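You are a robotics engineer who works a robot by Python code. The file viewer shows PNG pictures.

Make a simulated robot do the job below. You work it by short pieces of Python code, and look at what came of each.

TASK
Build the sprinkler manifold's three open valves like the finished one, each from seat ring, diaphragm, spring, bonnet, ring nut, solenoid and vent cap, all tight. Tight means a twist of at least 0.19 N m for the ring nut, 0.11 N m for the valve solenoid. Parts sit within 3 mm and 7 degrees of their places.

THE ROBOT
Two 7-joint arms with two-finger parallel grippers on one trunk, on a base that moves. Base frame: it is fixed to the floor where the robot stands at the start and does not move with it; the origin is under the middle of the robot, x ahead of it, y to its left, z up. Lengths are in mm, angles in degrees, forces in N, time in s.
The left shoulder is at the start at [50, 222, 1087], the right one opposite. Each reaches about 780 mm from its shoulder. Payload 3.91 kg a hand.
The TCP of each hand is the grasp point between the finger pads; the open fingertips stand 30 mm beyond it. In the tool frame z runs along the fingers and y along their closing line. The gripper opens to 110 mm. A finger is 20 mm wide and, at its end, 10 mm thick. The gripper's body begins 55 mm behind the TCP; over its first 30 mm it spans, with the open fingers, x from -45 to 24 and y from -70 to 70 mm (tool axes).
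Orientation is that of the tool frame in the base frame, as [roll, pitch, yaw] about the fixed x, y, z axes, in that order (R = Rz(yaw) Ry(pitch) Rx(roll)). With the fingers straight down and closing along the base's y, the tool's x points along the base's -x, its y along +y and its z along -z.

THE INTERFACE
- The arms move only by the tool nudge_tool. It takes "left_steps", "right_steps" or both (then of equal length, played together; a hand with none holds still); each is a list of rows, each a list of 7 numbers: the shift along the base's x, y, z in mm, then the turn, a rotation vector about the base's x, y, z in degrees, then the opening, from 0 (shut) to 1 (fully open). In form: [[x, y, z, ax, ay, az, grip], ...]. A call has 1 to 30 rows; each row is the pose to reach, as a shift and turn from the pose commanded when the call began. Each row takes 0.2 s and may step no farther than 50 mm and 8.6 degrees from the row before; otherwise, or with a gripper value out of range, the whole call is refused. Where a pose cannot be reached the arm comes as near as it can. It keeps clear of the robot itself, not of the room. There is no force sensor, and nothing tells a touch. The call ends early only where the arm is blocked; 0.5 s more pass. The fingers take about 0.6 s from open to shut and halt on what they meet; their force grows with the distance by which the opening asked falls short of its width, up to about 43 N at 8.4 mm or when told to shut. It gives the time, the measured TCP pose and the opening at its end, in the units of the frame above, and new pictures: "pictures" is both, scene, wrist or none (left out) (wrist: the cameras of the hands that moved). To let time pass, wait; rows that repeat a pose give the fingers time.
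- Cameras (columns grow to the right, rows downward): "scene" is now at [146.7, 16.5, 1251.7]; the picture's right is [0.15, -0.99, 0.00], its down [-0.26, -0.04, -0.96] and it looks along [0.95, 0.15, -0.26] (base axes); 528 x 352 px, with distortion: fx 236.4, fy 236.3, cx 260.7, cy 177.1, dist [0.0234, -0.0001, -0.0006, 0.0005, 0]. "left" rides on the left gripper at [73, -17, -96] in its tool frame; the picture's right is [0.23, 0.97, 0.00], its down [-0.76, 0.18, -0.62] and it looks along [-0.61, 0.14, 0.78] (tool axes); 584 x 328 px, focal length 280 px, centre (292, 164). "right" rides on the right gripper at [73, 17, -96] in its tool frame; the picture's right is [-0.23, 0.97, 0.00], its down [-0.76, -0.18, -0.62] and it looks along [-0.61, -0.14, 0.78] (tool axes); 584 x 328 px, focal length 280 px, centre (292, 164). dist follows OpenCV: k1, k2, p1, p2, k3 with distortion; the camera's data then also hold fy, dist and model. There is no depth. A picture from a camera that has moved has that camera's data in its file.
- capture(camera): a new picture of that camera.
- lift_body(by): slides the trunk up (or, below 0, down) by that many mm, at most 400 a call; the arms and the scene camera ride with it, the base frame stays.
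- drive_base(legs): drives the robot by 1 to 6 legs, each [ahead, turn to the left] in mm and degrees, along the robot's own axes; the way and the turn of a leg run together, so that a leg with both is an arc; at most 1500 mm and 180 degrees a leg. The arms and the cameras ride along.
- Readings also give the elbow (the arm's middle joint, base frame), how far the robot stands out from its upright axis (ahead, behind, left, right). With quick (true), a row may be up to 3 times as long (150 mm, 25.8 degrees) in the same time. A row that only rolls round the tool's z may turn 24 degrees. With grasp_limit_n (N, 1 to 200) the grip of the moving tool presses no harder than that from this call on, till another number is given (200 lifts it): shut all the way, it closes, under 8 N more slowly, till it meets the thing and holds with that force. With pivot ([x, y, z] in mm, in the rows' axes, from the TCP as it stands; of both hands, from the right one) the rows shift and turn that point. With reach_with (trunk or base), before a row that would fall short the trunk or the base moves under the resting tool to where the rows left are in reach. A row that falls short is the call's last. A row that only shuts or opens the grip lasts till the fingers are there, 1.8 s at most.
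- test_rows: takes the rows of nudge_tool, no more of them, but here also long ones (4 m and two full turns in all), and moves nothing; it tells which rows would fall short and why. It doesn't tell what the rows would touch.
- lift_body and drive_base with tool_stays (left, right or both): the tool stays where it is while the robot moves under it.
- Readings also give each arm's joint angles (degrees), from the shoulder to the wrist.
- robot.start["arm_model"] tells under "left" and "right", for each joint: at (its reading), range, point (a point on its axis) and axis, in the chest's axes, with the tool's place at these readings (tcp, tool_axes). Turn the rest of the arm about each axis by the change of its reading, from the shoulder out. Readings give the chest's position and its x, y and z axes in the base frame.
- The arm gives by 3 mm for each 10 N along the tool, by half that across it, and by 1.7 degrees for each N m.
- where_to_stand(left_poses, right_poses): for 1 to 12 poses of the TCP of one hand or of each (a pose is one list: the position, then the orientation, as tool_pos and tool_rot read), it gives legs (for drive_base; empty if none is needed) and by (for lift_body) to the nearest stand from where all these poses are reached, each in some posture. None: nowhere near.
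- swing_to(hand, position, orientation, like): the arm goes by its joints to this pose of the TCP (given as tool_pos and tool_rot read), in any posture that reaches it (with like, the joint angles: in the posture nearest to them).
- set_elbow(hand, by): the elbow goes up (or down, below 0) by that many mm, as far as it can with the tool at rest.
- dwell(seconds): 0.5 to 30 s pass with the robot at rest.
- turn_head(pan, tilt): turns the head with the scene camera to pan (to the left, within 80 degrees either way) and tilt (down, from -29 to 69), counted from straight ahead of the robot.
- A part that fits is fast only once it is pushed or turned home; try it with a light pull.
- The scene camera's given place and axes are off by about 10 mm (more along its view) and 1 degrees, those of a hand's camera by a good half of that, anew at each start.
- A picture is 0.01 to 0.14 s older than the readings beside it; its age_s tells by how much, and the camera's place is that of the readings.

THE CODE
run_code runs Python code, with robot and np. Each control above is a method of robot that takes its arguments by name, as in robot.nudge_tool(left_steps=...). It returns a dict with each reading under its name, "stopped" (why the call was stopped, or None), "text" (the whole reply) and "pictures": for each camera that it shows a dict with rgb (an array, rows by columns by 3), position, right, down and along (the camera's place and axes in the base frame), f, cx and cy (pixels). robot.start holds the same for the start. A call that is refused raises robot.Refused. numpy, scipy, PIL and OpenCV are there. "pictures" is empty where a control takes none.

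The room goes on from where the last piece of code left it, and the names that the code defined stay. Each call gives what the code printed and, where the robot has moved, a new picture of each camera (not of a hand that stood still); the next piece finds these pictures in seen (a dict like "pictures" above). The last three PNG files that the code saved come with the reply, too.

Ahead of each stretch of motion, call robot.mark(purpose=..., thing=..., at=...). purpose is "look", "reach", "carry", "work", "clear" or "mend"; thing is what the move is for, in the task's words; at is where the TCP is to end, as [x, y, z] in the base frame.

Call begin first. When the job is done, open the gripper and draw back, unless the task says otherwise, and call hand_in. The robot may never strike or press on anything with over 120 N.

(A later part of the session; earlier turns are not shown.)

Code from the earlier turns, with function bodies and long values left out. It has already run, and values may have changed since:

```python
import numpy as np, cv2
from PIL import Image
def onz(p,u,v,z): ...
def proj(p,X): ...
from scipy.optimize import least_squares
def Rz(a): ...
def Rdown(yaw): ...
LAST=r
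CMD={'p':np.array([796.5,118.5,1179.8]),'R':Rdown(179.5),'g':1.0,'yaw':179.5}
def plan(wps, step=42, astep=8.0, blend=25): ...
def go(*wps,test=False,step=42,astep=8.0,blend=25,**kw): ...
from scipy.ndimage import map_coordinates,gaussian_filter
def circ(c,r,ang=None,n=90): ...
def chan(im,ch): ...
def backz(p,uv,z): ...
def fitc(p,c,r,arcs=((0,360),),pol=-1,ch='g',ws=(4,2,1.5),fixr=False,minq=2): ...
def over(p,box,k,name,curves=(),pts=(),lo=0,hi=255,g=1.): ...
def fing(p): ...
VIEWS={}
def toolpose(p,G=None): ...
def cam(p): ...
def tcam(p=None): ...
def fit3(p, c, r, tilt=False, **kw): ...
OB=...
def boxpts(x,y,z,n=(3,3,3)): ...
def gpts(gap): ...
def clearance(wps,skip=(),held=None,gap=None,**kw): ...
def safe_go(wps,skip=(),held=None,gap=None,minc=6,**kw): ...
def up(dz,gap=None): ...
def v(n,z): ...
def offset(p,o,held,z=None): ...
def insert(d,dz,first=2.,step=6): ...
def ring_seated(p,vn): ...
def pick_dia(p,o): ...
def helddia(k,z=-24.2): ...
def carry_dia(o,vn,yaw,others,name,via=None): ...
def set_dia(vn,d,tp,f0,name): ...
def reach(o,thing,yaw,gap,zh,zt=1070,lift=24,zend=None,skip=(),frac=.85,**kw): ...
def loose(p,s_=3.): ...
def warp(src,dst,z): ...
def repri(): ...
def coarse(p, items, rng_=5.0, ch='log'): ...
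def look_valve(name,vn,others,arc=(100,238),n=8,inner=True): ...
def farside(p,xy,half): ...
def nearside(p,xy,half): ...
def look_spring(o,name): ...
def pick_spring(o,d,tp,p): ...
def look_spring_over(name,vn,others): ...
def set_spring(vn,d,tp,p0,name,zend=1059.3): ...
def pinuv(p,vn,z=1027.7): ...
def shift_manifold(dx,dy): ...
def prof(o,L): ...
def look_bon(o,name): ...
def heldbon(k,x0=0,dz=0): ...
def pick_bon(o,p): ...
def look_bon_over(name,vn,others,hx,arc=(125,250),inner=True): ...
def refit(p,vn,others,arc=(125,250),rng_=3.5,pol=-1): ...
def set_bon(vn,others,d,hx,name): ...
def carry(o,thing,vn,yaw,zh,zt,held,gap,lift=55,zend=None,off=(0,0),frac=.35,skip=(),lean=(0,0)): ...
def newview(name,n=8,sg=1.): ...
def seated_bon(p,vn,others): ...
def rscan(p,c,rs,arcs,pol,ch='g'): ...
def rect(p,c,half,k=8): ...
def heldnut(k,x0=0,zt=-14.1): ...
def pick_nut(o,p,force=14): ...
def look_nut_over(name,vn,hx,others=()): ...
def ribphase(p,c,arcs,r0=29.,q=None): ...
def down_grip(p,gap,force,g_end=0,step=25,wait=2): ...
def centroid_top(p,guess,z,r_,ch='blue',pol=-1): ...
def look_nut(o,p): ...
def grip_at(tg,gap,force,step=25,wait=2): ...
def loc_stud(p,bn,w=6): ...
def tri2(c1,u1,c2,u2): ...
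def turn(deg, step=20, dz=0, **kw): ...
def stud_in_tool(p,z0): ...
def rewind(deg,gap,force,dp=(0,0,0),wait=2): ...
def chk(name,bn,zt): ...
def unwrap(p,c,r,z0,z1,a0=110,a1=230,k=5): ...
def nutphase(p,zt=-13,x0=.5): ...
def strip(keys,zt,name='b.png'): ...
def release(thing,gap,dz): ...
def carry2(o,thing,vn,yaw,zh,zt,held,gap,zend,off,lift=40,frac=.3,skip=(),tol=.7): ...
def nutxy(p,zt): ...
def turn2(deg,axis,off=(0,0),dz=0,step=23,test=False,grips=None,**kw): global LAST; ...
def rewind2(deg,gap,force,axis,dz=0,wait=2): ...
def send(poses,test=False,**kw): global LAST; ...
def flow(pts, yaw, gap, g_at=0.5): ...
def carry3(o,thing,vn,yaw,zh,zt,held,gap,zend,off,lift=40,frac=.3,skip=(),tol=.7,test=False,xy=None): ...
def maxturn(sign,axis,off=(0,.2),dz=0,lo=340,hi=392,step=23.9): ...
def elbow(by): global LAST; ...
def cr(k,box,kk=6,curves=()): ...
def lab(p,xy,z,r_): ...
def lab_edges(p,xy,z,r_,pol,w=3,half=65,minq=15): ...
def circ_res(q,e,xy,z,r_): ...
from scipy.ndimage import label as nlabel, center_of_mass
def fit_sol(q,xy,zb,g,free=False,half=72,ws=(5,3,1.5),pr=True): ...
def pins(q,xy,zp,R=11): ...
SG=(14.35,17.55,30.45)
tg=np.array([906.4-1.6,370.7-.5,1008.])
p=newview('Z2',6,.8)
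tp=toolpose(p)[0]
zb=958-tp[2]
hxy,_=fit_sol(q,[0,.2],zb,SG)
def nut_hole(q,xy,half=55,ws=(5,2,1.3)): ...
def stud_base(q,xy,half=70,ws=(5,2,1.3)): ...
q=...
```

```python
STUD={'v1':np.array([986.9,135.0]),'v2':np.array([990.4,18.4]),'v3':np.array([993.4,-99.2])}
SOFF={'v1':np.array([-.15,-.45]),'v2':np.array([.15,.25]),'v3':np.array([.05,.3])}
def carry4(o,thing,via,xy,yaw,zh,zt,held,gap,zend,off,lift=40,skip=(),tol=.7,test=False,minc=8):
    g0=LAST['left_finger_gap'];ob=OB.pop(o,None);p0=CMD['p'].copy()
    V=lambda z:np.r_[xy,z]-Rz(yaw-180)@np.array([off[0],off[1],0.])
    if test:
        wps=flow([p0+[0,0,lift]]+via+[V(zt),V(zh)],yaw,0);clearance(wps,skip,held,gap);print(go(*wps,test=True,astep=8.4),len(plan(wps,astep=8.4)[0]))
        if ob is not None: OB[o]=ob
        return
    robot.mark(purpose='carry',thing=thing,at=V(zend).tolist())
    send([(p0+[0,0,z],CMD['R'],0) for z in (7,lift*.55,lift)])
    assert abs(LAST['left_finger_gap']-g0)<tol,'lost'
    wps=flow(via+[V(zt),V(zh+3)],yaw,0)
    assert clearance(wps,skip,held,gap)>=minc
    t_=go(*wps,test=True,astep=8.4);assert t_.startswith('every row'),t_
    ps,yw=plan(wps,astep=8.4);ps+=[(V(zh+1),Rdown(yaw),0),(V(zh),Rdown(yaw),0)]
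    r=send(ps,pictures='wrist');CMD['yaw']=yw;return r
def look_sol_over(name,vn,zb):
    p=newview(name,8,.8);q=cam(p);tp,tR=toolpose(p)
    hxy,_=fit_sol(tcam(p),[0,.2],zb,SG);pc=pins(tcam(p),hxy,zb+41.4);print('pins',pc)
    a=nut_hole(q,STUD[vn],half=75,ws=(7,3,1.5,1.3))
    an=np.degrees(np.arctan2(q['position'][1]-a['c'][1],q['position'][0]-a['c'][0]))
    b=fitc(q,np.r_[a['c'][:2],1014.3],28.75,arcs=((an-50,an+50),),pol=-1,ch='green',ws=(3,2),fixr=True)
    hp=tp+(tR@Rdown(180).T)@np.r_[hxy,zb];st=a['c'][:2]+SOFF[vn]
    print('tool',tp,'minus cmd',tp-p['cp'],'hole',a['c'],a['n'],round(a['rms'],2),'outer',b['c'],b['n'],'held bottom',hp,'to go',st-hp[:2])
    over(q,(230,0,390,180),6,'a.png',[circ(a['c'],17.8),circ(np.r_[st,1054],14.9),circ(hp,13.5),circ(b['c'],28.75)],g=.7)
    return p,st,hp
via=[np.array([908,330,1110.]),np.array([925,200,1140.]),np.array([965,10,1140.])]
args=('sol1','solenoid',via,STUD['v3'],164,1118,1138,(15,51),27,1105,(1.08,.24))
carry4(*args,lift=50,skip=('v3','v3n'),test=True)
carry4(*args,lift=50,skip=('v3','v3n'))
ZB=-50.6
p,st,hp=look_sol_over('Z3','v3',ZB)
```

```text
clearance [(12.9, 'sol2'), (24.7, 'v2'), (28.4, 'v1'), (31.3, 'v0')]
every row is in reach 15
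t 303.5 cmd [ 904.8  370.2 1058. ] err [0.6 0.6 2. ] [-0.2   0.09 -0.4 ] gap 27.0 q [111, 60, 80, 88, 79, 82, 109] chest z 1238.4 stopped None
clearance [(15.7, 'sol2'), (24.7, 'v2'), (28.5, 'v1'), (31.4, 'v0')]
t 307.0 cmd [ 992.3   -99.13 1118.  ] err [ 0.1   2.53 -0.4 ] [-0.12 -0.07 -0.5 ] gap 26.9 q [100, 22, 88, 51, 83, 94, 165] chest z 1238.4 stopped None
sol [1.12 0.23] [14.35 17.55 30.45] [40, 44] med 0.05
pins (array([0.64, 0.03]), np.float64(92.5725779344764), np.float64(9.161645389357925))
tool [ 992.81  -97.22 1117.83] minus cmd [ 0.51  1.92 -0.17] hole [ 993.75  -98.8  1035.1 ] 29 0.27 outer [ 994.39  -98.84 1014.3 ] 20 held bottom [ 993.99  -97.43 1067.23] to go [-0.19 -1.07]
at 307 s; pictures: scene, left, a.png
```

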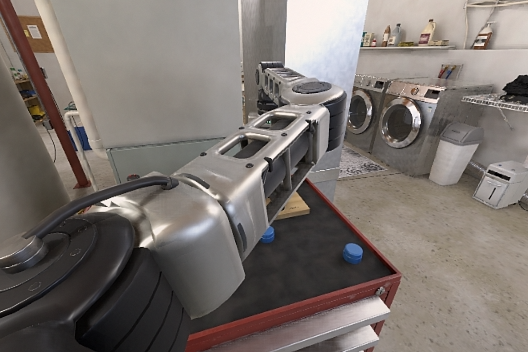

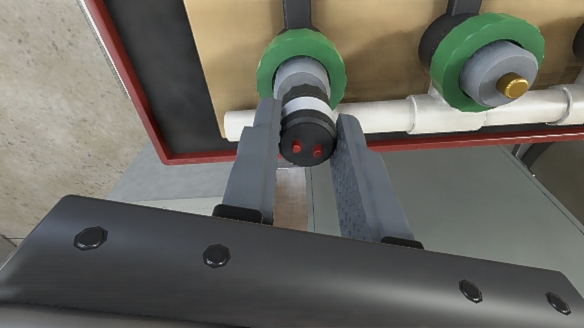

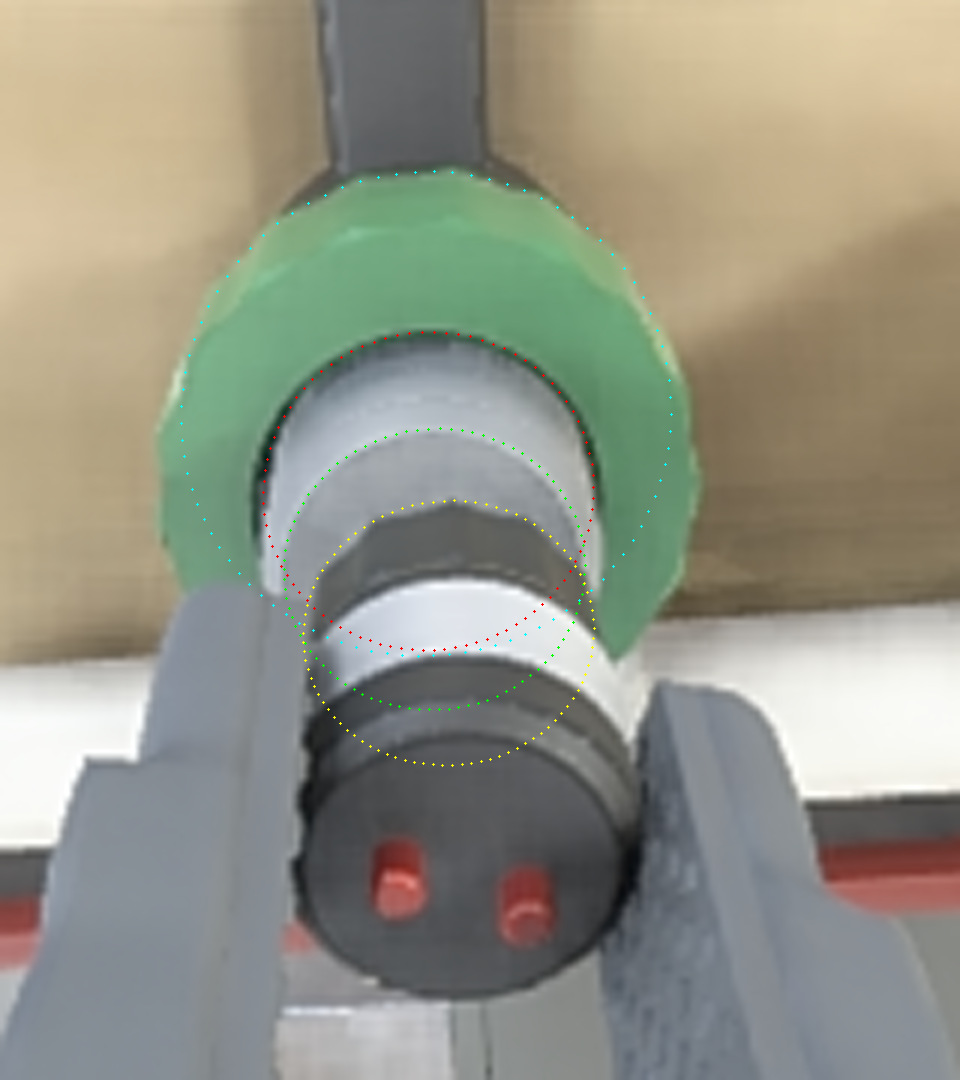

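```python
p0=CMD['p'].copy()
r=send([(p0+[-.1,-1.0,-2.6],CMD['R'],0)],pictures='wrist')
p,st,hp=look_sol_over('Z4','v3',ZB)
```

```text
t 307.5 cmd [ 992.2  -100.13 1115.4 ] err [1.5  1.83 0.5 ] [-0.12 -0.07 -0.5 ] gap 26.9 q [99, 22, 88, 51, 83, 94, 166] chest z 1238.4 stopped None
sol [1.12 0.24] [14.35 17.55 30.45] [41, 44] med 0.05
pins (array([0.66, 0.05]), np.float64(93.41162935978062), np.float64(9.141331750920116))
tool [ 993.39  -98.41 1115.93] minus cmd [1.2  1.72 0.53] hole [ 994.79  -98.74 1035.1 ] 29 0.3 outer [ 995.3   -98.93 1014.3 ] 20 held bottom [ 994.54  -98.58 1065.33] to go [0.3  0.14]
at 308 s; pictures: scene, a.png
```

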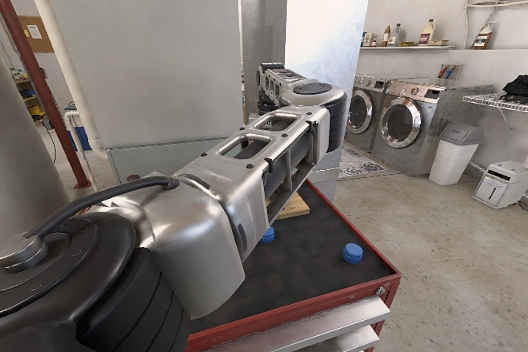

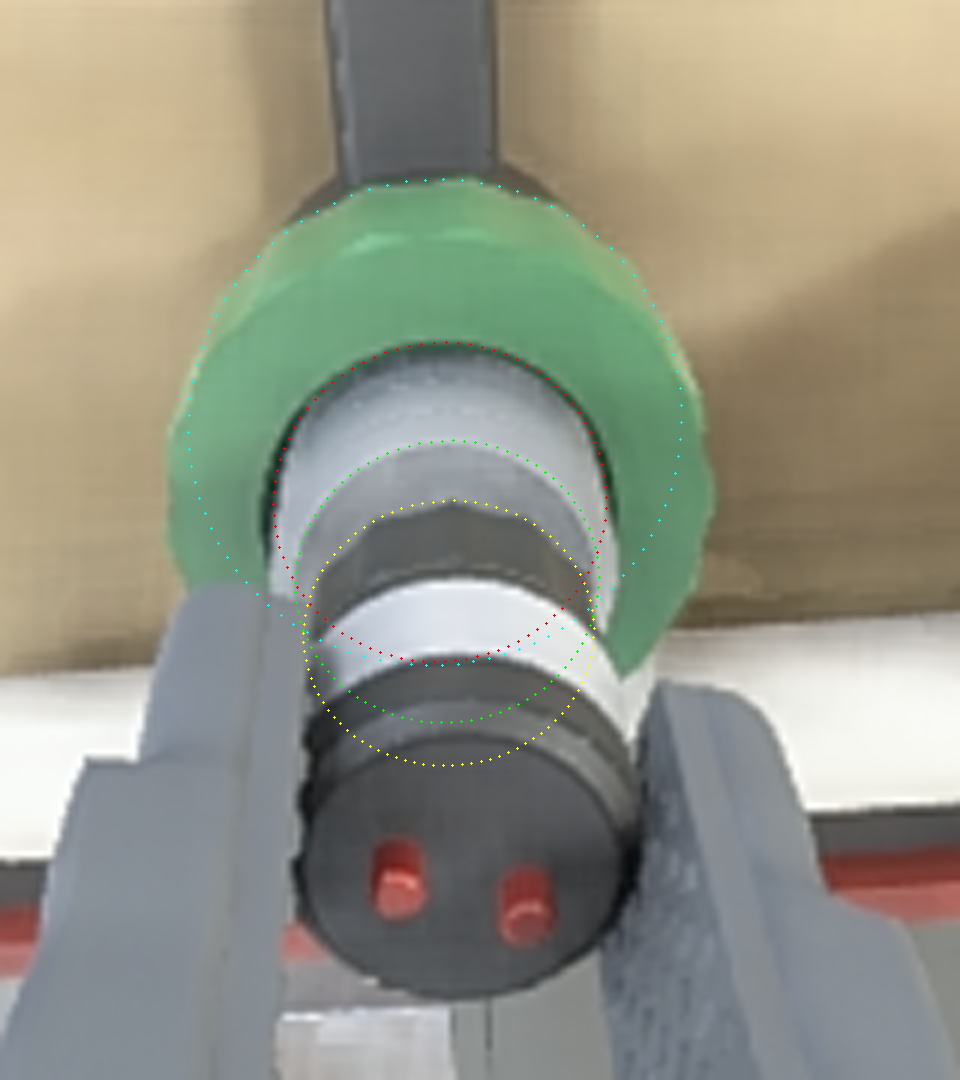

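```python
p0=CMD['p'].copy()
r=send([(p0+[0,0,z],CMD['R'],0) for z in (-3,-5.5,-8)],pictures='wrist')
p,st,hp=look_sol_over('Z5','v3',ZB)
```

```text
t 308.8 cmd [ 992.2  -100.13 1107.4 ] err [0.1  0.53 0.8 ] [-0.03 -0.1  -0.5 ] gap 26.9 q [98, 22, 88, 51, 83, 94, 166] chest z 1238.4 stopped None
sol [1.12 0.24] [14.35 17.55 30.45] [41, 44] med 0.05
pins (array([0.63, 0.11]), np.float64(91.65390549581045), np.float64(9.173832724595039))
tool [ 991.72  -99.72 1108.03] minus cmd [-0.48  0.42  0.63] hole [ 992.68  -98.82 1035.1 ] 29 0.28 outer [ 993.4   -98.86 1014.3 ] 20 held bottom [ 992.92  -99.79 1057.43] to go [-0.19  1.27]
at 309 s; pictures: scene, left, a.png
```

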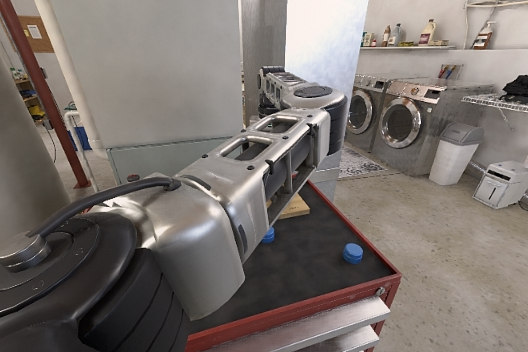

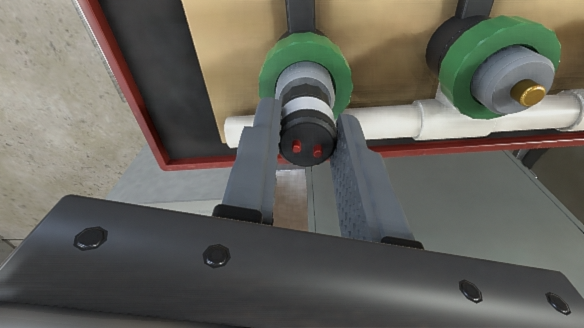

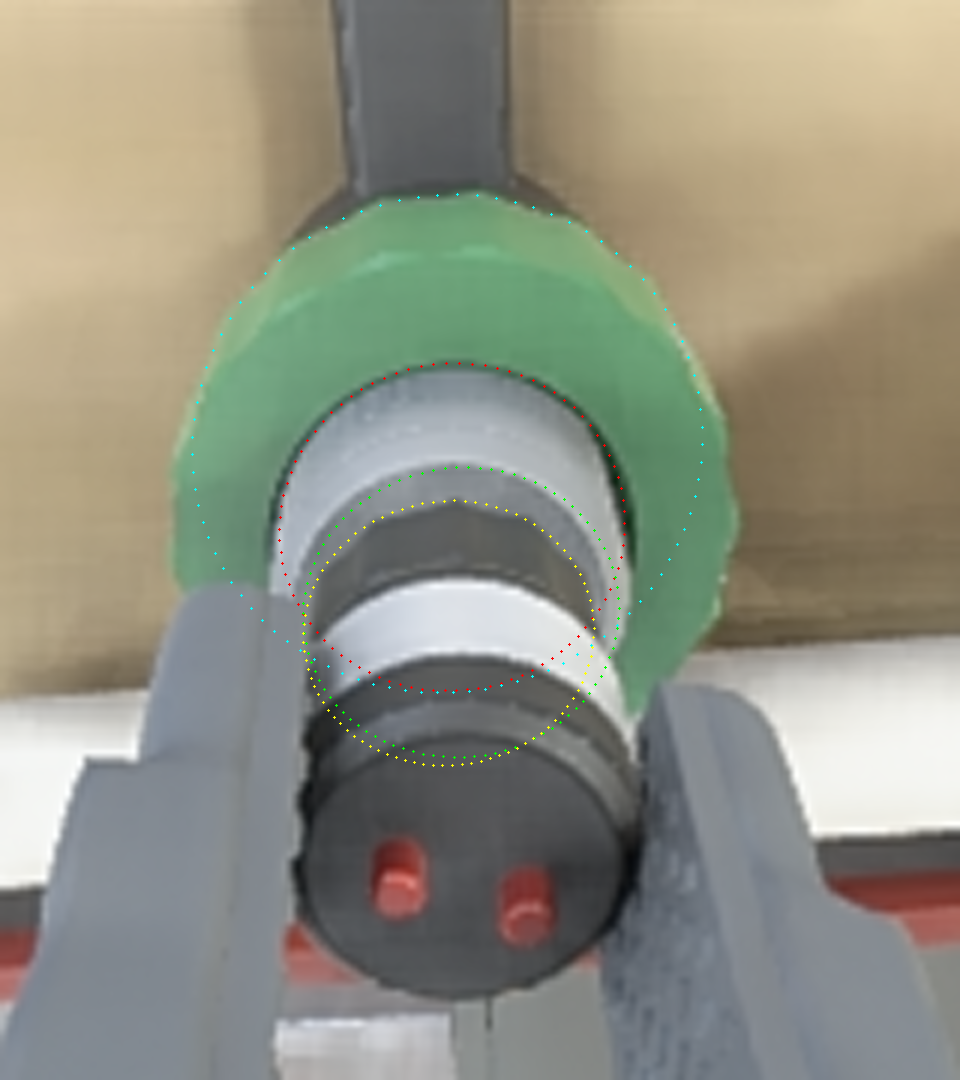

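```python
p0=CMD['p'].copy()
r=send([(p0+[0,.8,-1.5],CMD['R'],0),(p0+[0,.9,-3.2],CMD['R'],0)],pictures='wrist')
p,st,hp=look_sol_over('Z6','v3',ZB)
```

```text
t 309.4 cmd [ 992.2   -99.23 1104.2 ] err [ 0.   -0.17  4.  ] [-0.28 -0.23 -0.6 ] gap 26.9 q [98, 22, 88, 51, 83, 93, 166] chest z 1238.5 stopped None
sol [1.12 0.23] [14.35 17.55 30.45] [41, 44] med 0.05
pins (array([0.63, 0.1 ]), np.float64(93.68240168998278), np.float64(9.132903893779153))
tool [ 992.35  -99.7  1108.3 ] minus cmd [ 0.15 -0.47  4.1 ] hole [ 993.55  -99.07 1035.1 ] 28 0.26 outer [ 994.23  -99.17 1014.3 ] 20 held bottom [ 993.65 -100.   1057.71] to go [-0.06  1.22]
at 309 s; pictures: scene, a.png
```

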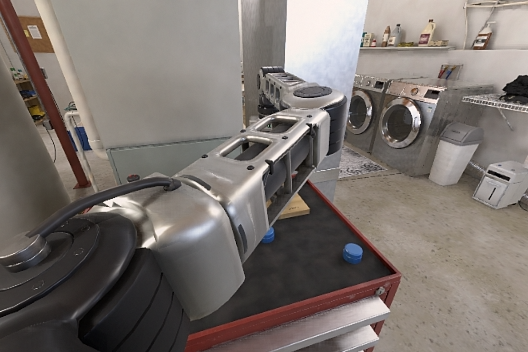

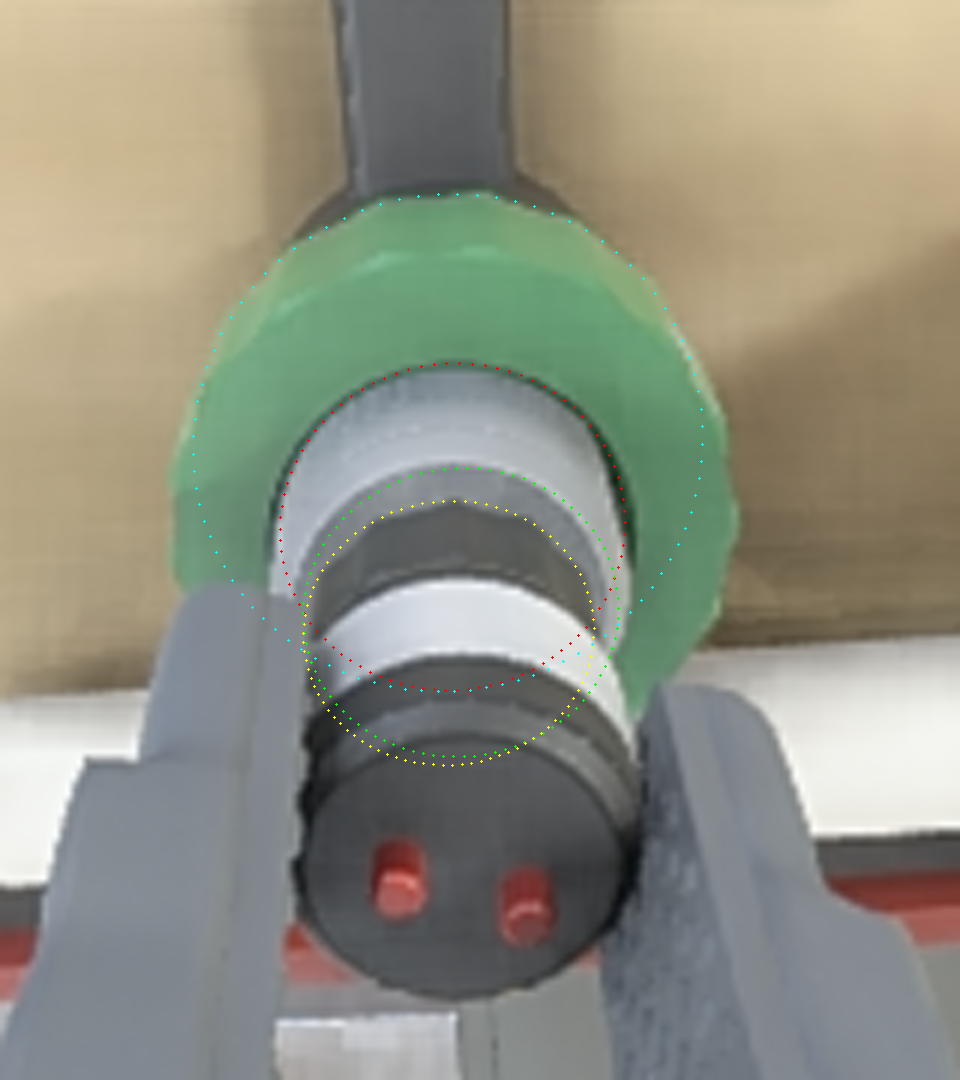

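```python
def chks(name,zb,vn=None):
    p=newview(name,8,.8);q=tcam(p);hxy,_=fit_sol(q,[0,.2],zb,SG,pr=False);pc=pins(q,hxy,zb+41.4)
    s=''
    if vn:
        qq=cam(p);a=nut_hole(qq,STUD[vn],half=70,ws=(7,3,1.5,1.3));tp,tR=toolpose(p);hp=tp+(tR@Rdown(180).T)@np.r_[hxy,zb]
        u=hp[:2]-qq['position'][:2];u/=np.linalg.norm(u);d=a['c'][:2]-hp[:2];s='nut rel: along %.2f across %.2f, bottom %.1f'%(d@u,np.cross(u,d),hp[2])
    print(name,'held',hxy,'pins %.1f'%pc[1],s);return p
def sheet(keys,name='a.png',box=(250,20,370,180),k=4):
    Image.fromarray(np.hstack([over(cam(VIEWS[x]),box,k,None,g=.7) for x in keys])).save(name)
robot.mark(purpose='work',thing='solenoid',at=[992.3,-99.2,1104.6])
AX=(993.2,-99.0)
r=turn2(180,AX,(1.1,.24),dz=-.3,pictures='wrist');p=chks('Z7',ZB,'v3');sheet(['Z6','Z7'],k=5)
```

```text
t 311.5 cmd [ 994.32  -99.07 1103.9 ] yaw -16.0 err [-1.42 -1.23  3.9 ] [ 0.22  0.04 -0.6 ] gap 26.9 q [101, 23, 94, 50, 77, 91, -13] allow [160.0, -180.0] stopped None
Z7 held [1.14 0.23] pins 89.6 nut rel: along -0.57 across -0.32, bottom 1056.9
at 311 s; pictures: scene, left, a.png
```

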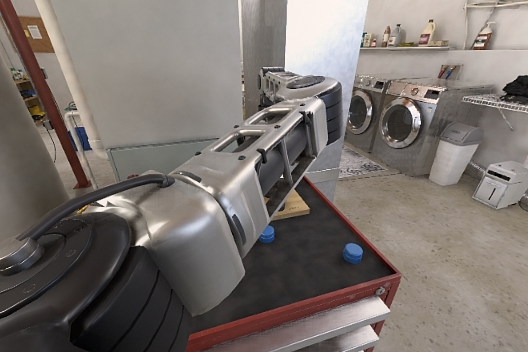

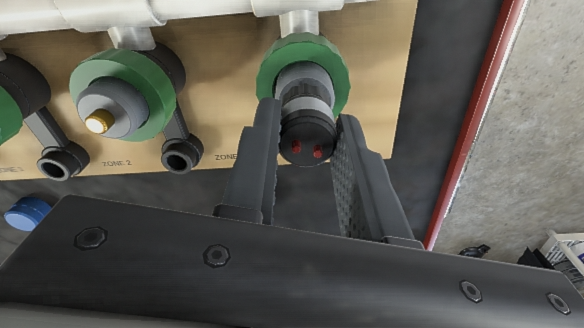

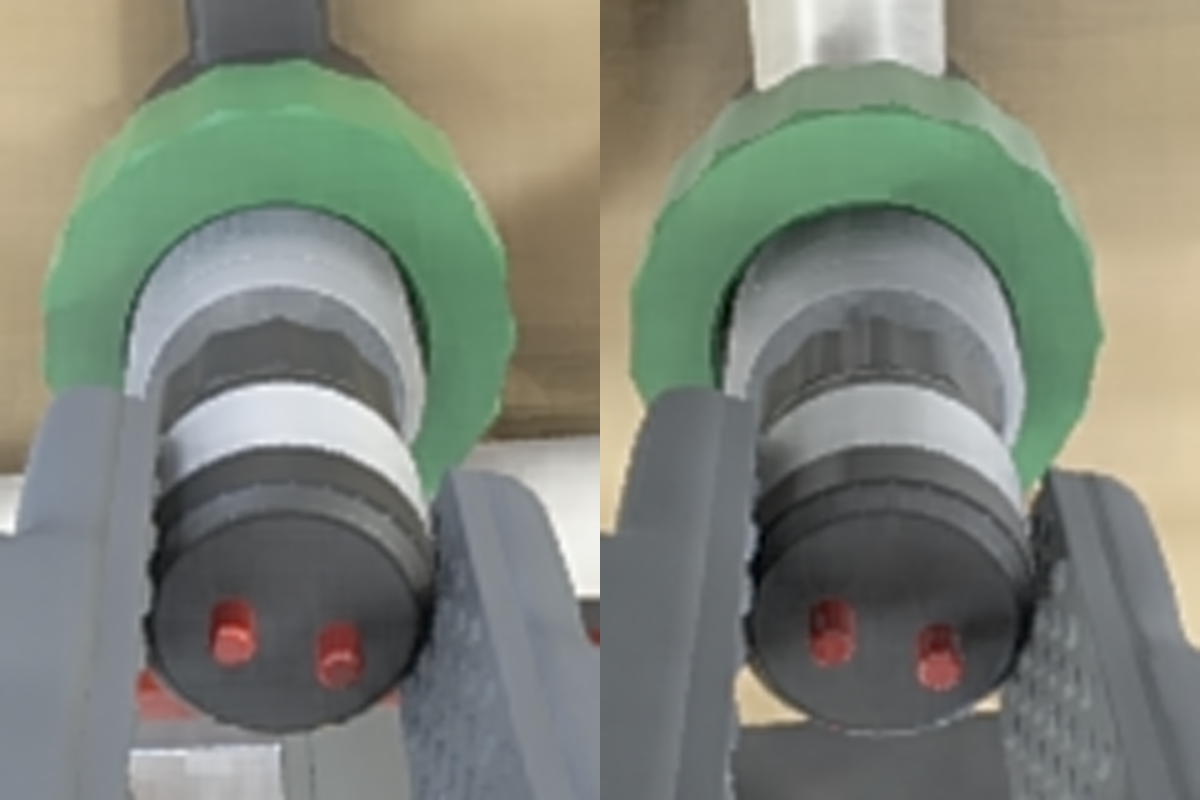

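```python
t=turn2(170,AX,(1.1,.24),dz=-.3,test=True);print(t);assert t.startswith('every')
r=turn2(170,AX,(1.1,.24),dz=-.3,pictures='wrist');p=chks('Z8',ZB,'v3');sheet(['Z6','Z8'],k=5);print(LAST['left_elbow'])
```

```text
every row is in reach
t 313.8 cmd [ 992.08  -99.12 1103.6 ] yaw -186.0 err [ 1.02 -0.58  3.1 ] [ 0.07 -0.31 -0.6 ] gap 26.9 q [121, 29, 127, 51, 33, 74, -172] allow [0.0, -350.0] stopped None
Z8 held [1.16 0.28] pins 90.8 nut rel: along -0.18 across 0.44, bottom 1056.6
[720.5, -19.1, 1355.4]
at 314 s; pictures: scene, left, a.png
```

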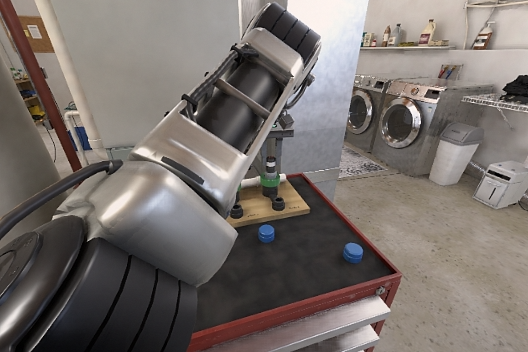

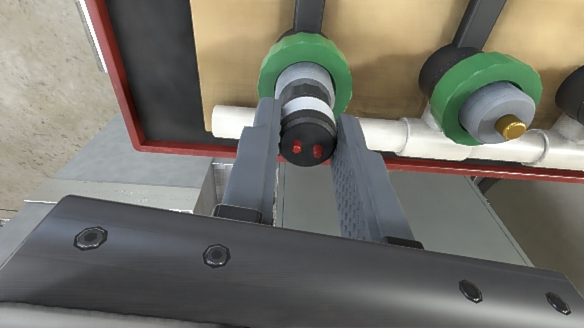

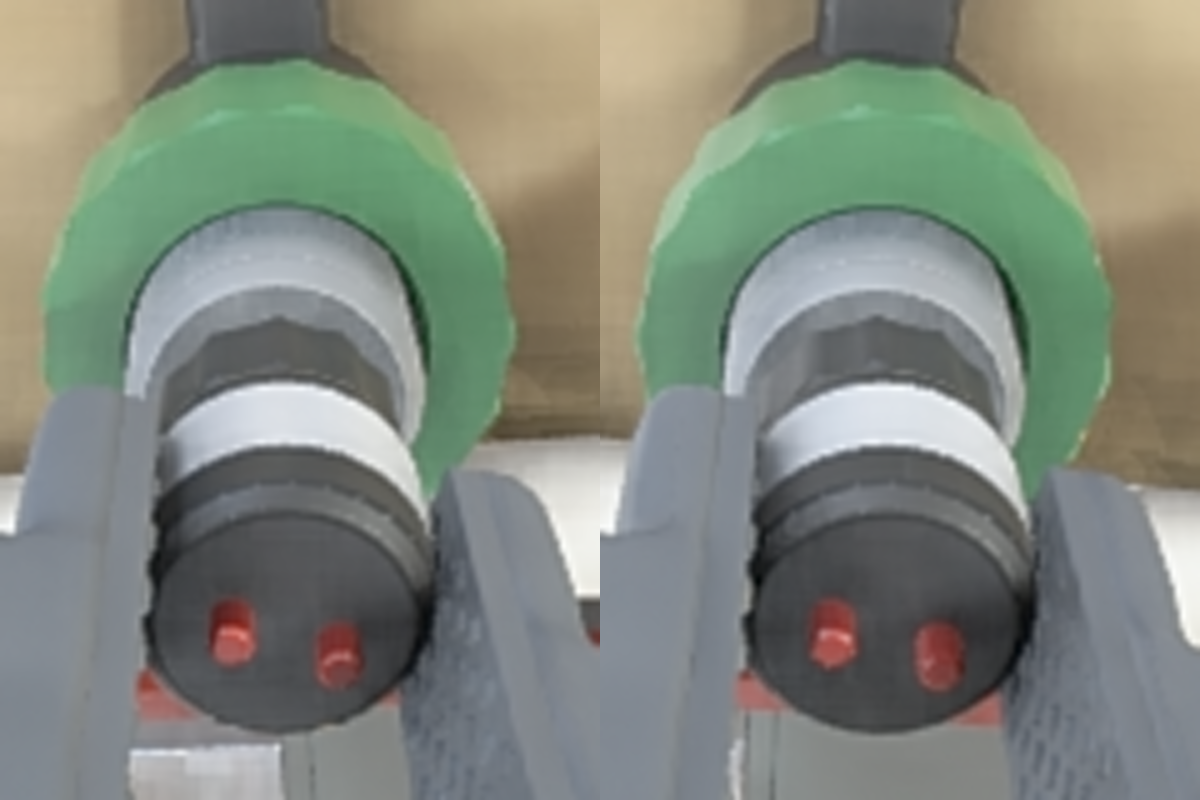

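```python
AX=(993.0,-98.8)
r=rewind2(352,42,16,AX,dz=-.5)
zb=1056.5-LAST['left_tool_pos'][2];print(zb)
p=chks('Z9',zb,'v3');sheet(['Z8','Z9'],k=5);print(maxturn(1,AX,dz=-1,step=23))
```

```text
t 315.1 cmd [ 992.08  -99.12 1103.6 ] err [ 0.22 -1.48  0.2 ] [ 0.32  0.17 -0.7 ] gap 41.9 q [121, 29, 127, 50, 33, 75, -172] chest z 1236.9 stopped None
t 318.8 cmd [ 993.   -98.8 1103.1] yaw 166.0 err [-0.2 -0.1  0.6] [-0.   0.  -0.6] gap 41.9 q [101, 22, 94, 51, 77, 90, 168] allow [350.0, 0.0] stopped None
t 320.9 cmd [ 993.   -98.8 1103.1] err [-0.6  0.   0.7] [-0.02 -0.1  -0.5 ] gap 27.2 q [101, 22, 94, 51, 77, 90, 168] chest z 1237.6 stopped None
-47.299999999999955
Z9 held [0.87 0.25] pins 98.6 nut rel: along 0.02 across 0.24, bottom 1056.8
366
at 321 s; pictures: scene, left, a.png
```

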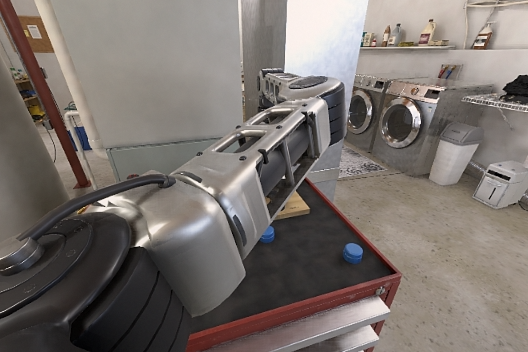

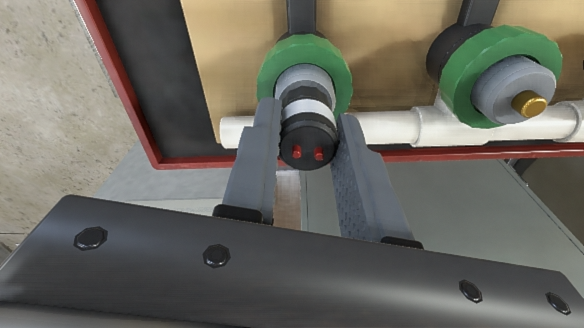

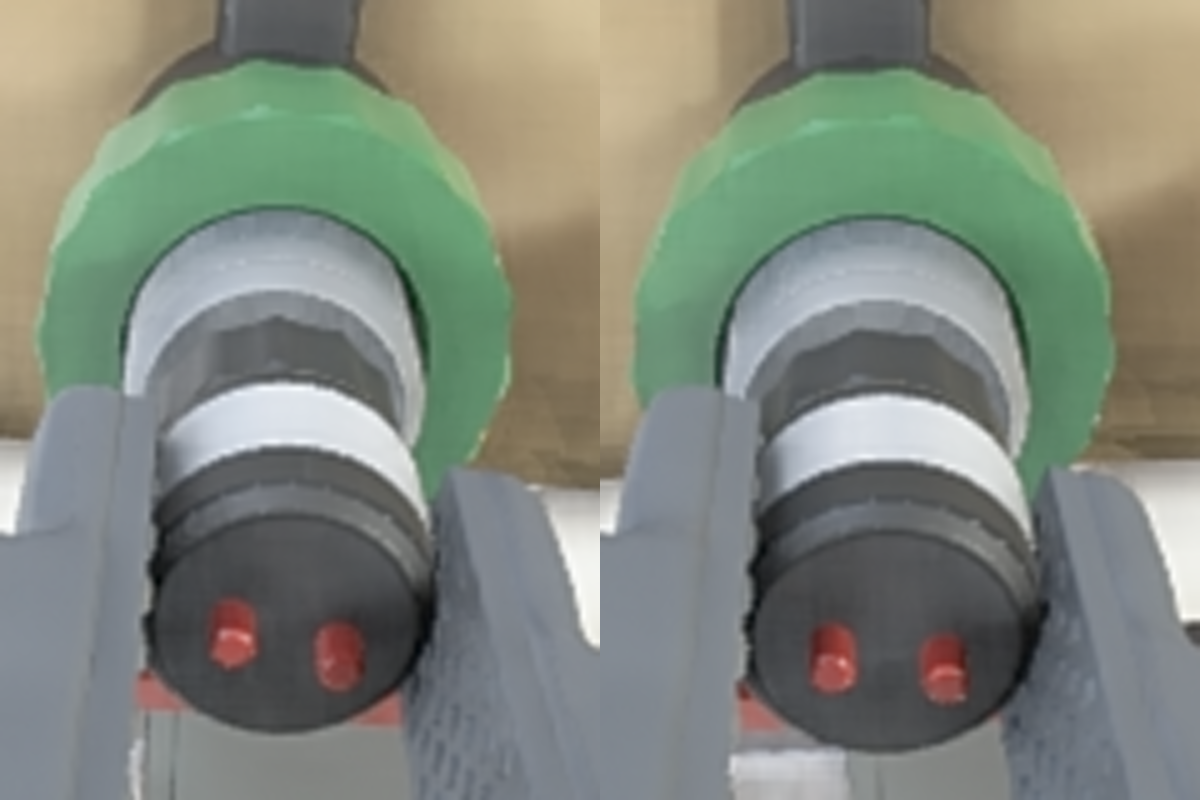

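```python
AX=(993.4,-98.9)
r=turn2(220,AX,(.85,.24),dz=-.7,pictures='wrist');p=chks('Z10',zb,'v3')
a0=pins(tcam(VIEWS['Z9']),np.array([.87,.25]),zb+41.4)[1];a1=pins(tcam(p),np.array([.87,.25]),zb+41.4)[1]
if abs((a1-a0+90)%180-90)<7:
    t=turn2(138,AX,(.85,.24),dz=-.4,test=True);assert t.startswith('every'),t
    r=turn2(138,AX,(.85,.24),dz=-.4,pictures='wrist');p=chks('Z11',zb,'v3');sheet(['Z9','Z10','Z11'],k=4)
else: sheet(['Z9','Z10'],k=5)
```

```text
t 323.4 cmd [ 994.09  -99.45 1102.4 ] yaw -54.0 err [-0.99 -0.25  2.6 ] [ 0.12 -0.16 -0.8 ] gap 27.2 q [110, 24, 110, 50, 57, 81, -48] allow [140.0, -220.0] stopped None
Z10 held [0.85 0.24] pins 97.1 nut rel: along 0.01 across -0.21, bottom 1056.7
t 325.4 cmd [ 992.52  -98.96 1102.  ] yaw -192.0 err [ 0.38 -0.44  1.5 ] [-0.12 -0.08 -0.8 ] gap 27.2 q [127, 33, 138, 51, 18, 71, -173] allow [0.0, -360.0] stopped None
Z11 held [0.85 0.24] pins 97.7 nut rel: along 0.04 across -0.22, bottom 1056.1
at 325 s; pictures: scene, a.png
```

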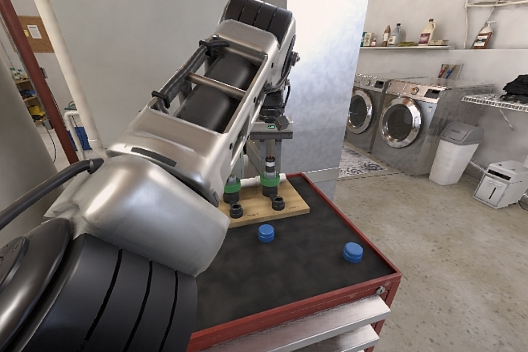

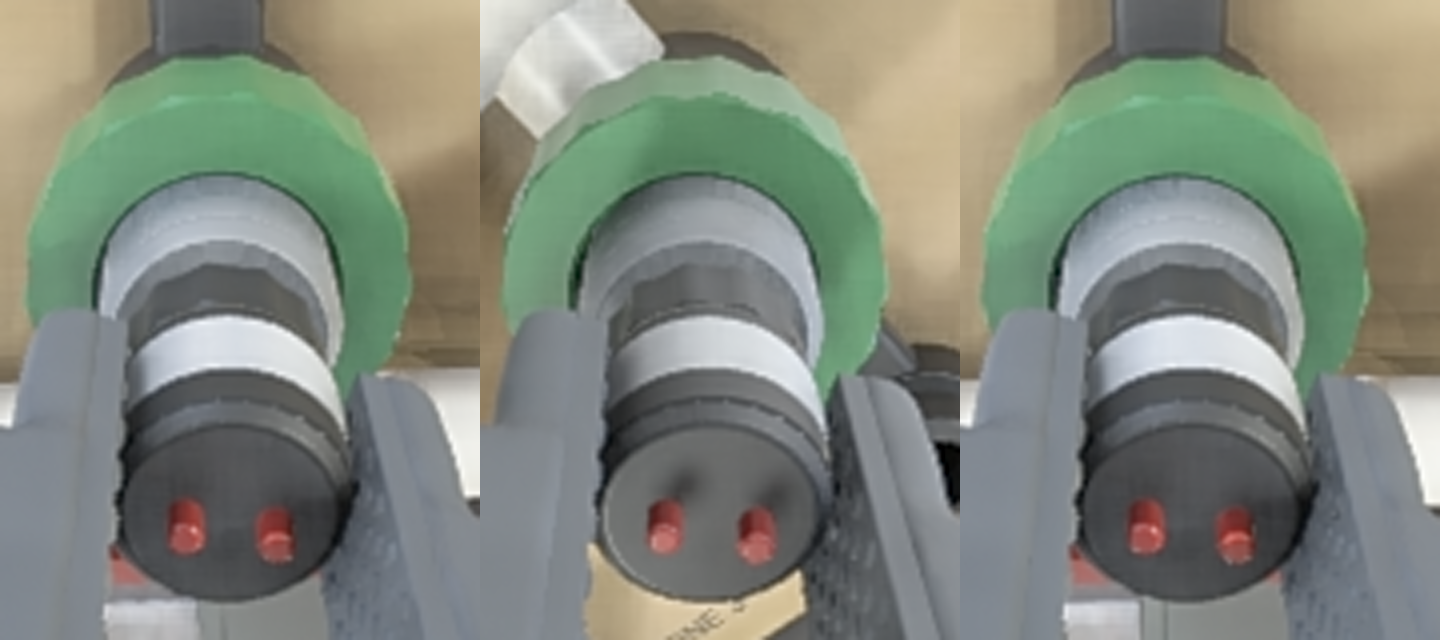

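```python
def pinang(k,zb): 
    q=tcam(VIEWS[k]);hxy,_=fit_sol(q,[0,.2],zb,SG,pr=False);return pins(q,hxy,zb+41.4)[1],hxy
def slip(k0,k1,zb): return (pinang(k1,zb)[0]-pinang(k0,zb)[0]+90)%180-90
r=rewind2(358,42,16,(993.3,-98.9),dz=0)
zb=1055.6-LAST['left_tool_pos'][2];p=chks('Z12',zb,'v3');off=pinang('Z12',zb)[1]
r=turn2(220,AX,off,dz=-.6,pictures='wrist');p=chks('Z13',zb,'v3');print(slip('Z12','Z13',zb))
if abs(slip('Z12','Z13',zb))<7:
    t=turn2(138,AX,off,dz=-.4,test=True);assert t.startswith('every'),t
    r=turn2(138,AX,off,dz=-.4,pictures='wrist');p=chks('Z14',zb,'v3');sheet(['Z12','Z13','Z14'],k=4)
else: sheet(['Z12','Z13'],k=5)
```

```text
t 325.8 cmd [ 992.52  -98.96 1102.  ] err [ 0.28 -0.24  1.3 ] [-0.12 -0.08 -0.9 ] gap 42.1 q [127, 33, 138, 51, 18, 71, -173] chest z 1235.1 stopped None
t 329.2 cmd [ 993.3  -98.9 1102. ] yaw 166.0 err [ 0.9 -0.1  1.6] [ 0.15 -0.24 -0.3 ] gap 42.1 q [102, 23, 96, 51, 74, 88, 169] allow [360.0, 0.0] stopped None
t 331.3 cmd [ 993.3  -98.9 1102. ] err [ 1.1 -0.1  1.3] [-0.02 -0.1  -0.7 ] gap 26.8 q [102, 23, 97, 51, 74, 88, 168] chest z 1238.6 stopped None
Z12 held [0.14 0.43] pins 101.2 nut rel: along -0.47 across -0.31, bottom 1055.6
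t 333.9 cmd [ 993.83  -98.76 1101.4 ] yaw -54.0 err [-0.13  0.36  0.7 ] [ 0.26 -0.19 -0.9 ] gap 26.8 q [114, 26, 116, 51, 49, 78, -46] allow [140.0, -220.0] stopped None
Z13 held [0.14 0.46] pins 99.6 nut rel: along -0.62 across 0.56, bottom 1054.2
-1.6216407876142966
t 335.7 cmd [ 993.17  -99.3  1101.  ] yaw -192.0 err [ 0.03  0.5  -0.1 ] [ 0.06 -0.22 -0.6 ] gap 26.8 q [126, 33, 138, 50, 19, 71, -173] allow [0.0, -360.0] stopped None
Z14 held [0.14 0.43] pins 100.3 nut rel: along -0.65 across 0.09, bottom 1053.1
at 336 s; pictures: scene, a.png
```

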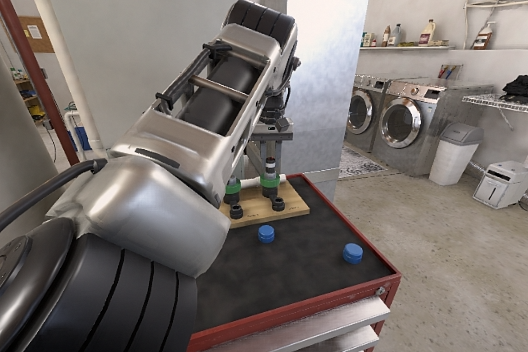

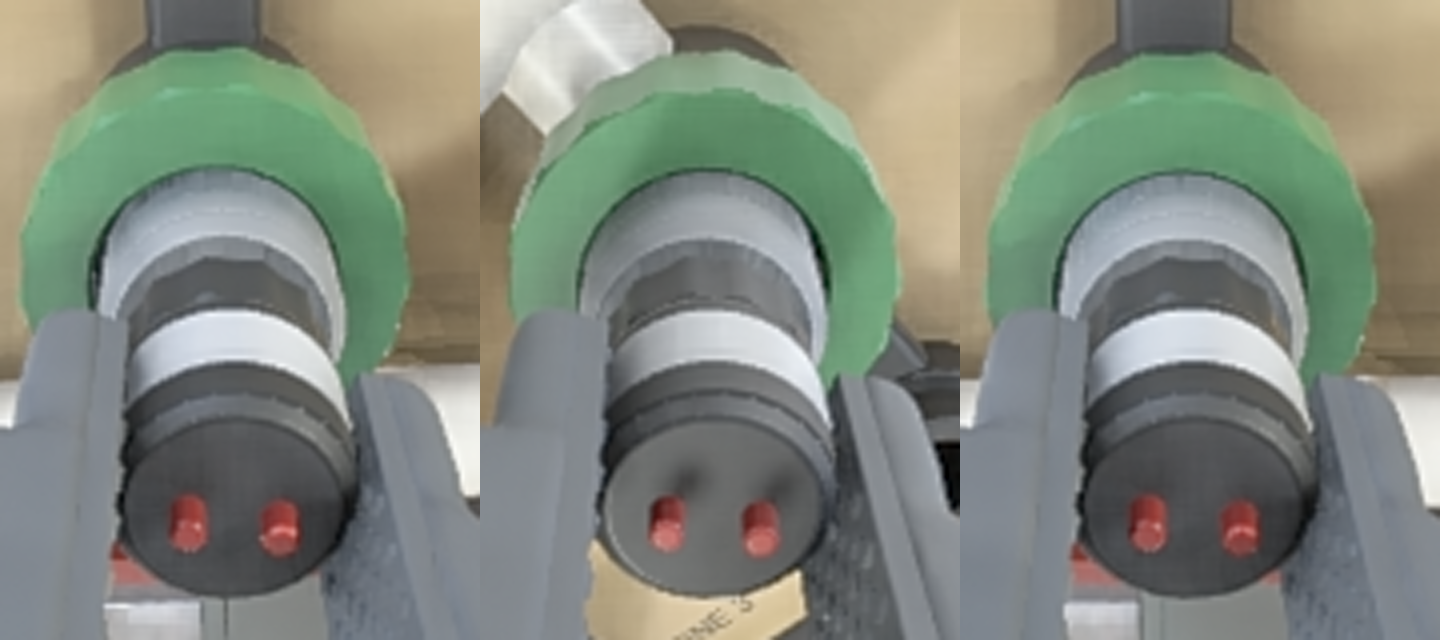

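```python
r=rewind2(200,42,16,(993.3,-99.0),dz=0)
zb=1054.4-LAST['left_tool_pos'][2];p=chks('Z15',zb,'v3');off=pinang('Z15',zb)[1]
r=turn2(36,AX,off,dz=-.1,step=12,pictures='wrist');p=chks('Z16',zb,'v3');print(slip('Z15','Z16',zb));sheet(['Z15','Z16'],k=5)
```

```text
t 336.3 cmd [ 993.17  -99.3  1101.  ] err [ 0.53 -0.6  -1.  ] [ 0.   0.  -0.9] gap 41.9 q [126, 33, 138, 51, 19, 71, -173] chest z 1238.2 stopped None
t 338.8 cmd [ 993.3  -99.  1101. ] yaw 8.0 err [0.9 0.8 0.5] [-0.01  0.1  -0.4 ] gap 41.9 q [110, 24, 110, 50, 58, 82, 14] allow [200.0, -160.0] stopped None
t 341.1 cmd [ 993.3  -99.  1101. ] err [1.4 1.3 0.1] [-0.01  0.1  -0.4 ] gap 26.5 q [110, 25, 110, 50, 58, 82, 14] chest z 1238.3 stopped None
Z15 held [2.83 0.8 ] pins 74.6 nut rel: along -1.35 across 0.55, bottom 1054.3
t 342.2 cmd [ 996.28  -99.52 1100.9 ] yaw -28.0 err [0.52 0.92 0.1 ] [-0.22  0.01 -0.7 ] gap 26.5 q [112, 25, 113, 50, 54, 80, -22] allow [160.0, -190.0] stopped None
Z16 held [2.96 0.62] pins 79.5 nut rel: along -0.66 across 0.75, bottom 1053.8
4.850711969074197
at 342 s; pictures: scene, left, a.png
```

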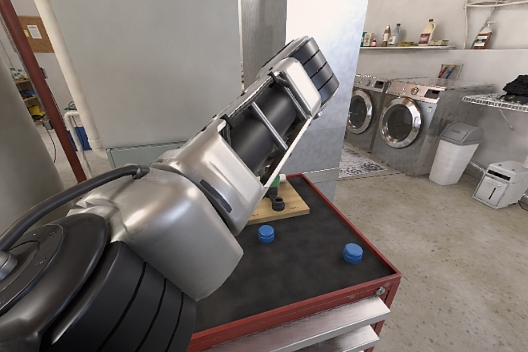

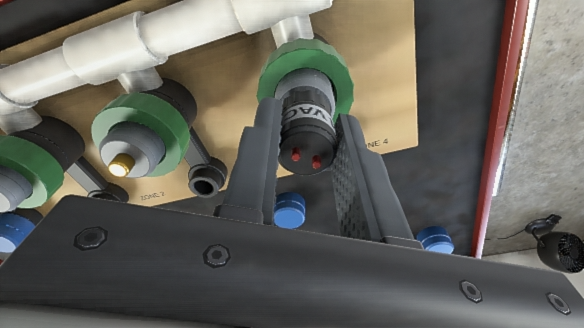

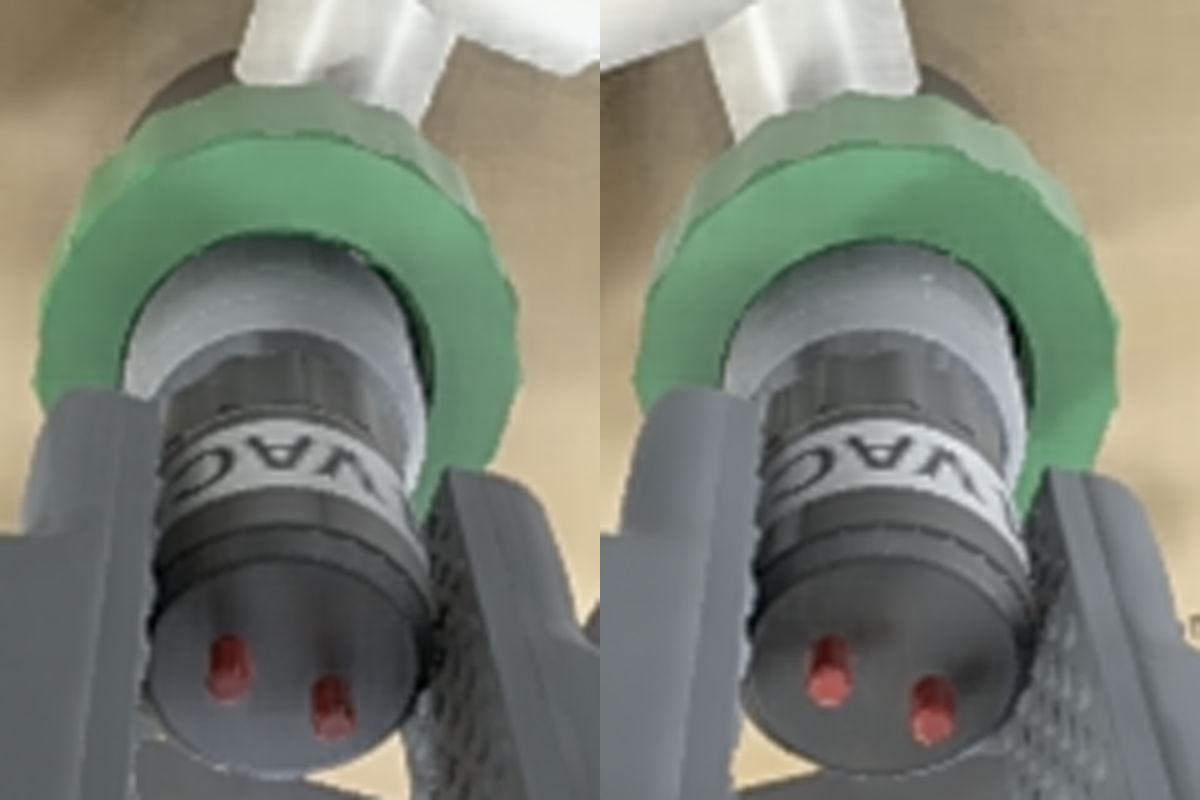

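```python
def dome_edge(q,xy,z,r_=14.9,half=50,ws=(3,2,1.5),pol=1,minq=2):
    a=np.degrees(np.arctan2(q['position'][1]-xy[1],q['position'][0]-xy[0]))
    return fitc(q,np.r_[xy[:2],z],r_,arcs=((a-half,a+half),),pol=pol,ch='g',ws=ws,fixr=True,minq=minq)
for k,bn in (('Y12','b1'),('Y19','b1'),('Y23','b1'),('Y25','b1'),('Y36','b2'),('Y37','b2'),('Y47','b3')):
    q=cam(VIEWS[k]);b=stud_base(q,v(bn,0)[:2]);f=fitc(q,b['c'],14.9,arcs=((0,360),),pol=1,ch='g',ws=(3,2,1.5));d=dome_edge(q,b['c'],1054)
    u=b['c'][:2]-q['position'][:2];u/=np.linalg.norm(u)
    print(k,'dome r %.2f n %d'%(f['r'],f['n']),'centre-stud along %.2f'%((f['c']-b['c'])[:2]@u),'near arc r %.2f'%(14.9-(d['c']-b['c'])[:2]@u),d['n'],round(d['rms'],2))
def solgap(k,zb,pr=True,rd=14.9):
    q=tcam(VIEWS[k]);hxy,_=fit_sol(q,[0.5,.2],zb,SG,pr=False);u=hxy-q['position'][:2];D=np.linalg.norm(u);u/=D
    best=None;I=gaussian_filter(chan(q['f32'],'g'),.5);a=np.degrees(np.arctan2(-u[1],-u[0]));ang=np.arange(a-35,a+35,2.)
    gs=np.arange(-3,12,.1);sc=[]
    for g_ in gs:
        A_,B_=proj(q,circ(np.r_[hxy,zb-g_],rd+.35,ang)),proj(q,circ(np.r_[hxy,zb-g_],rd-.35,ang))
        sc.append((map_coordinates(I,[A_[:,1],A_[:,0]],order=3)-map_coordinates(I,[B_[:,1],B_[:,0]],order=3)).mean())
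    sc=np.array(sc);pk=[(round(gs[i],1),round(sc[i],1)) for i in range(1,len(gs)-1) if sc[i]>sc[i-1] and sc[i]>=sc[i+1]]
    if pr: print(k,hxy,pk)
    return pk
for k,z_ in (('Z5',-50.6),('Z6',-50.6),('Z7',-50.6),('Z8',-50.6),('Z9',-47.3),('Z10',-47.3),('Z11',-47.3),('Z12',-47.5),('Z13',-47.5),('Z14',-47.5),('Z15',-46.5),('Z16',-46.5)): solgap(k,z_)
```

```text
Y12 dome r 14.89 n 64 centre-stud along -0.28 near arc r 15.18 20 0.04
Y19 dome r 14.79 n 61 centre-stud along -0.27 near arc r 15.05 20 0.07
Y23 dome r 14.67 n 67 centre-stud along -0.30 near arc r 14.93 20 0.05
Y25 dome r 15.21 n 52 centre-stud along 0.27 near arc r 15.04 20 0.05
Y36 dome r 14.68 n 60 centre-stud along -0.35 near arc r 14.99 20 0.07
Y37 dome r 14.78 n 65 centre-stud along -0.27 near arc r 15.02 20 0.04
Y47 dome r 14.59 n 57 centre-stud along -0.38 near arc r 14.92 19 0.06
Z5 [1.12 0.24] [(np.float64(0.2), np.float32(1.5)), (np.float64(5.0), np.float32(47.9)), (np.float64(10.2), np.float32(-2.6))]
Z6 [1.12 0.23] [(np.float64(0.4), np.float32(1.3)), (np.float64(5.0), np.float32(47.6)), (np.float64(10.2), np.float32(-2.9))]
Z7 [1.14 0.23] [(np.float64(0.6), np.float32(3.4)), (np.float64(4.3), np.float32(24.1)), (np.float64(9.2), np.float32(-1.6))]
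Z8 [1.16 0.28] [(np.float64(4.0), np.float32(55.2)), (np.float64(9.3), np.float32(-3.3))]
Z9 [0.87 0.25] [(np.float64(3.8), np.float32(51.6)), (np.float64(8.9), np.float32(-2.8))]
Z10 [0.86 0.25] [(np.float64(3.3), np.float32(34.1)), (np.float64(8.5), np.float32(0.4)), (np.float64(11.7), np.float32(-1.8))]
Z11 [0.85 0.23] [(np.float64(2.8), np.float32(58.1)), (np.float64(8.0), np.float32(-3.1))]
Z12 [0.05 0.4 ] [(np.float64(3.1), np.float32(57.6)), (np.float64(8.4), np.float32(-2.8))]
Z13 [0.04 0.42] [(np.float64(2.3), np.float32(43.5)), (np.float64(7.7), np.float32(0.2)), (np.float64(11.4), np.float32(-1.3))]
Z14 [0.05 0.39] [(np.float64(2.1), np.float32(59.6)), (np.float64(7.4), np.float32(-2.7)), (np.float64(11.8), np.float32(-0.1))]
Z15 [3.03 0.32] [(np.float64(2.2), np.float32(41.0)), (np.float64(6.9), np.float32(-1.2)), (np.float64(10.9), np.float32(-1.8))]
Z16 [3.02 0.35] [(np.float64(2.2), np.float32(39.3)), (np.float64(7.3), np.float32(-0.7)), (np.float64(10.6), np.float32(-1.1))]
at 342 s; pictures: none, as the robot has not moved
```

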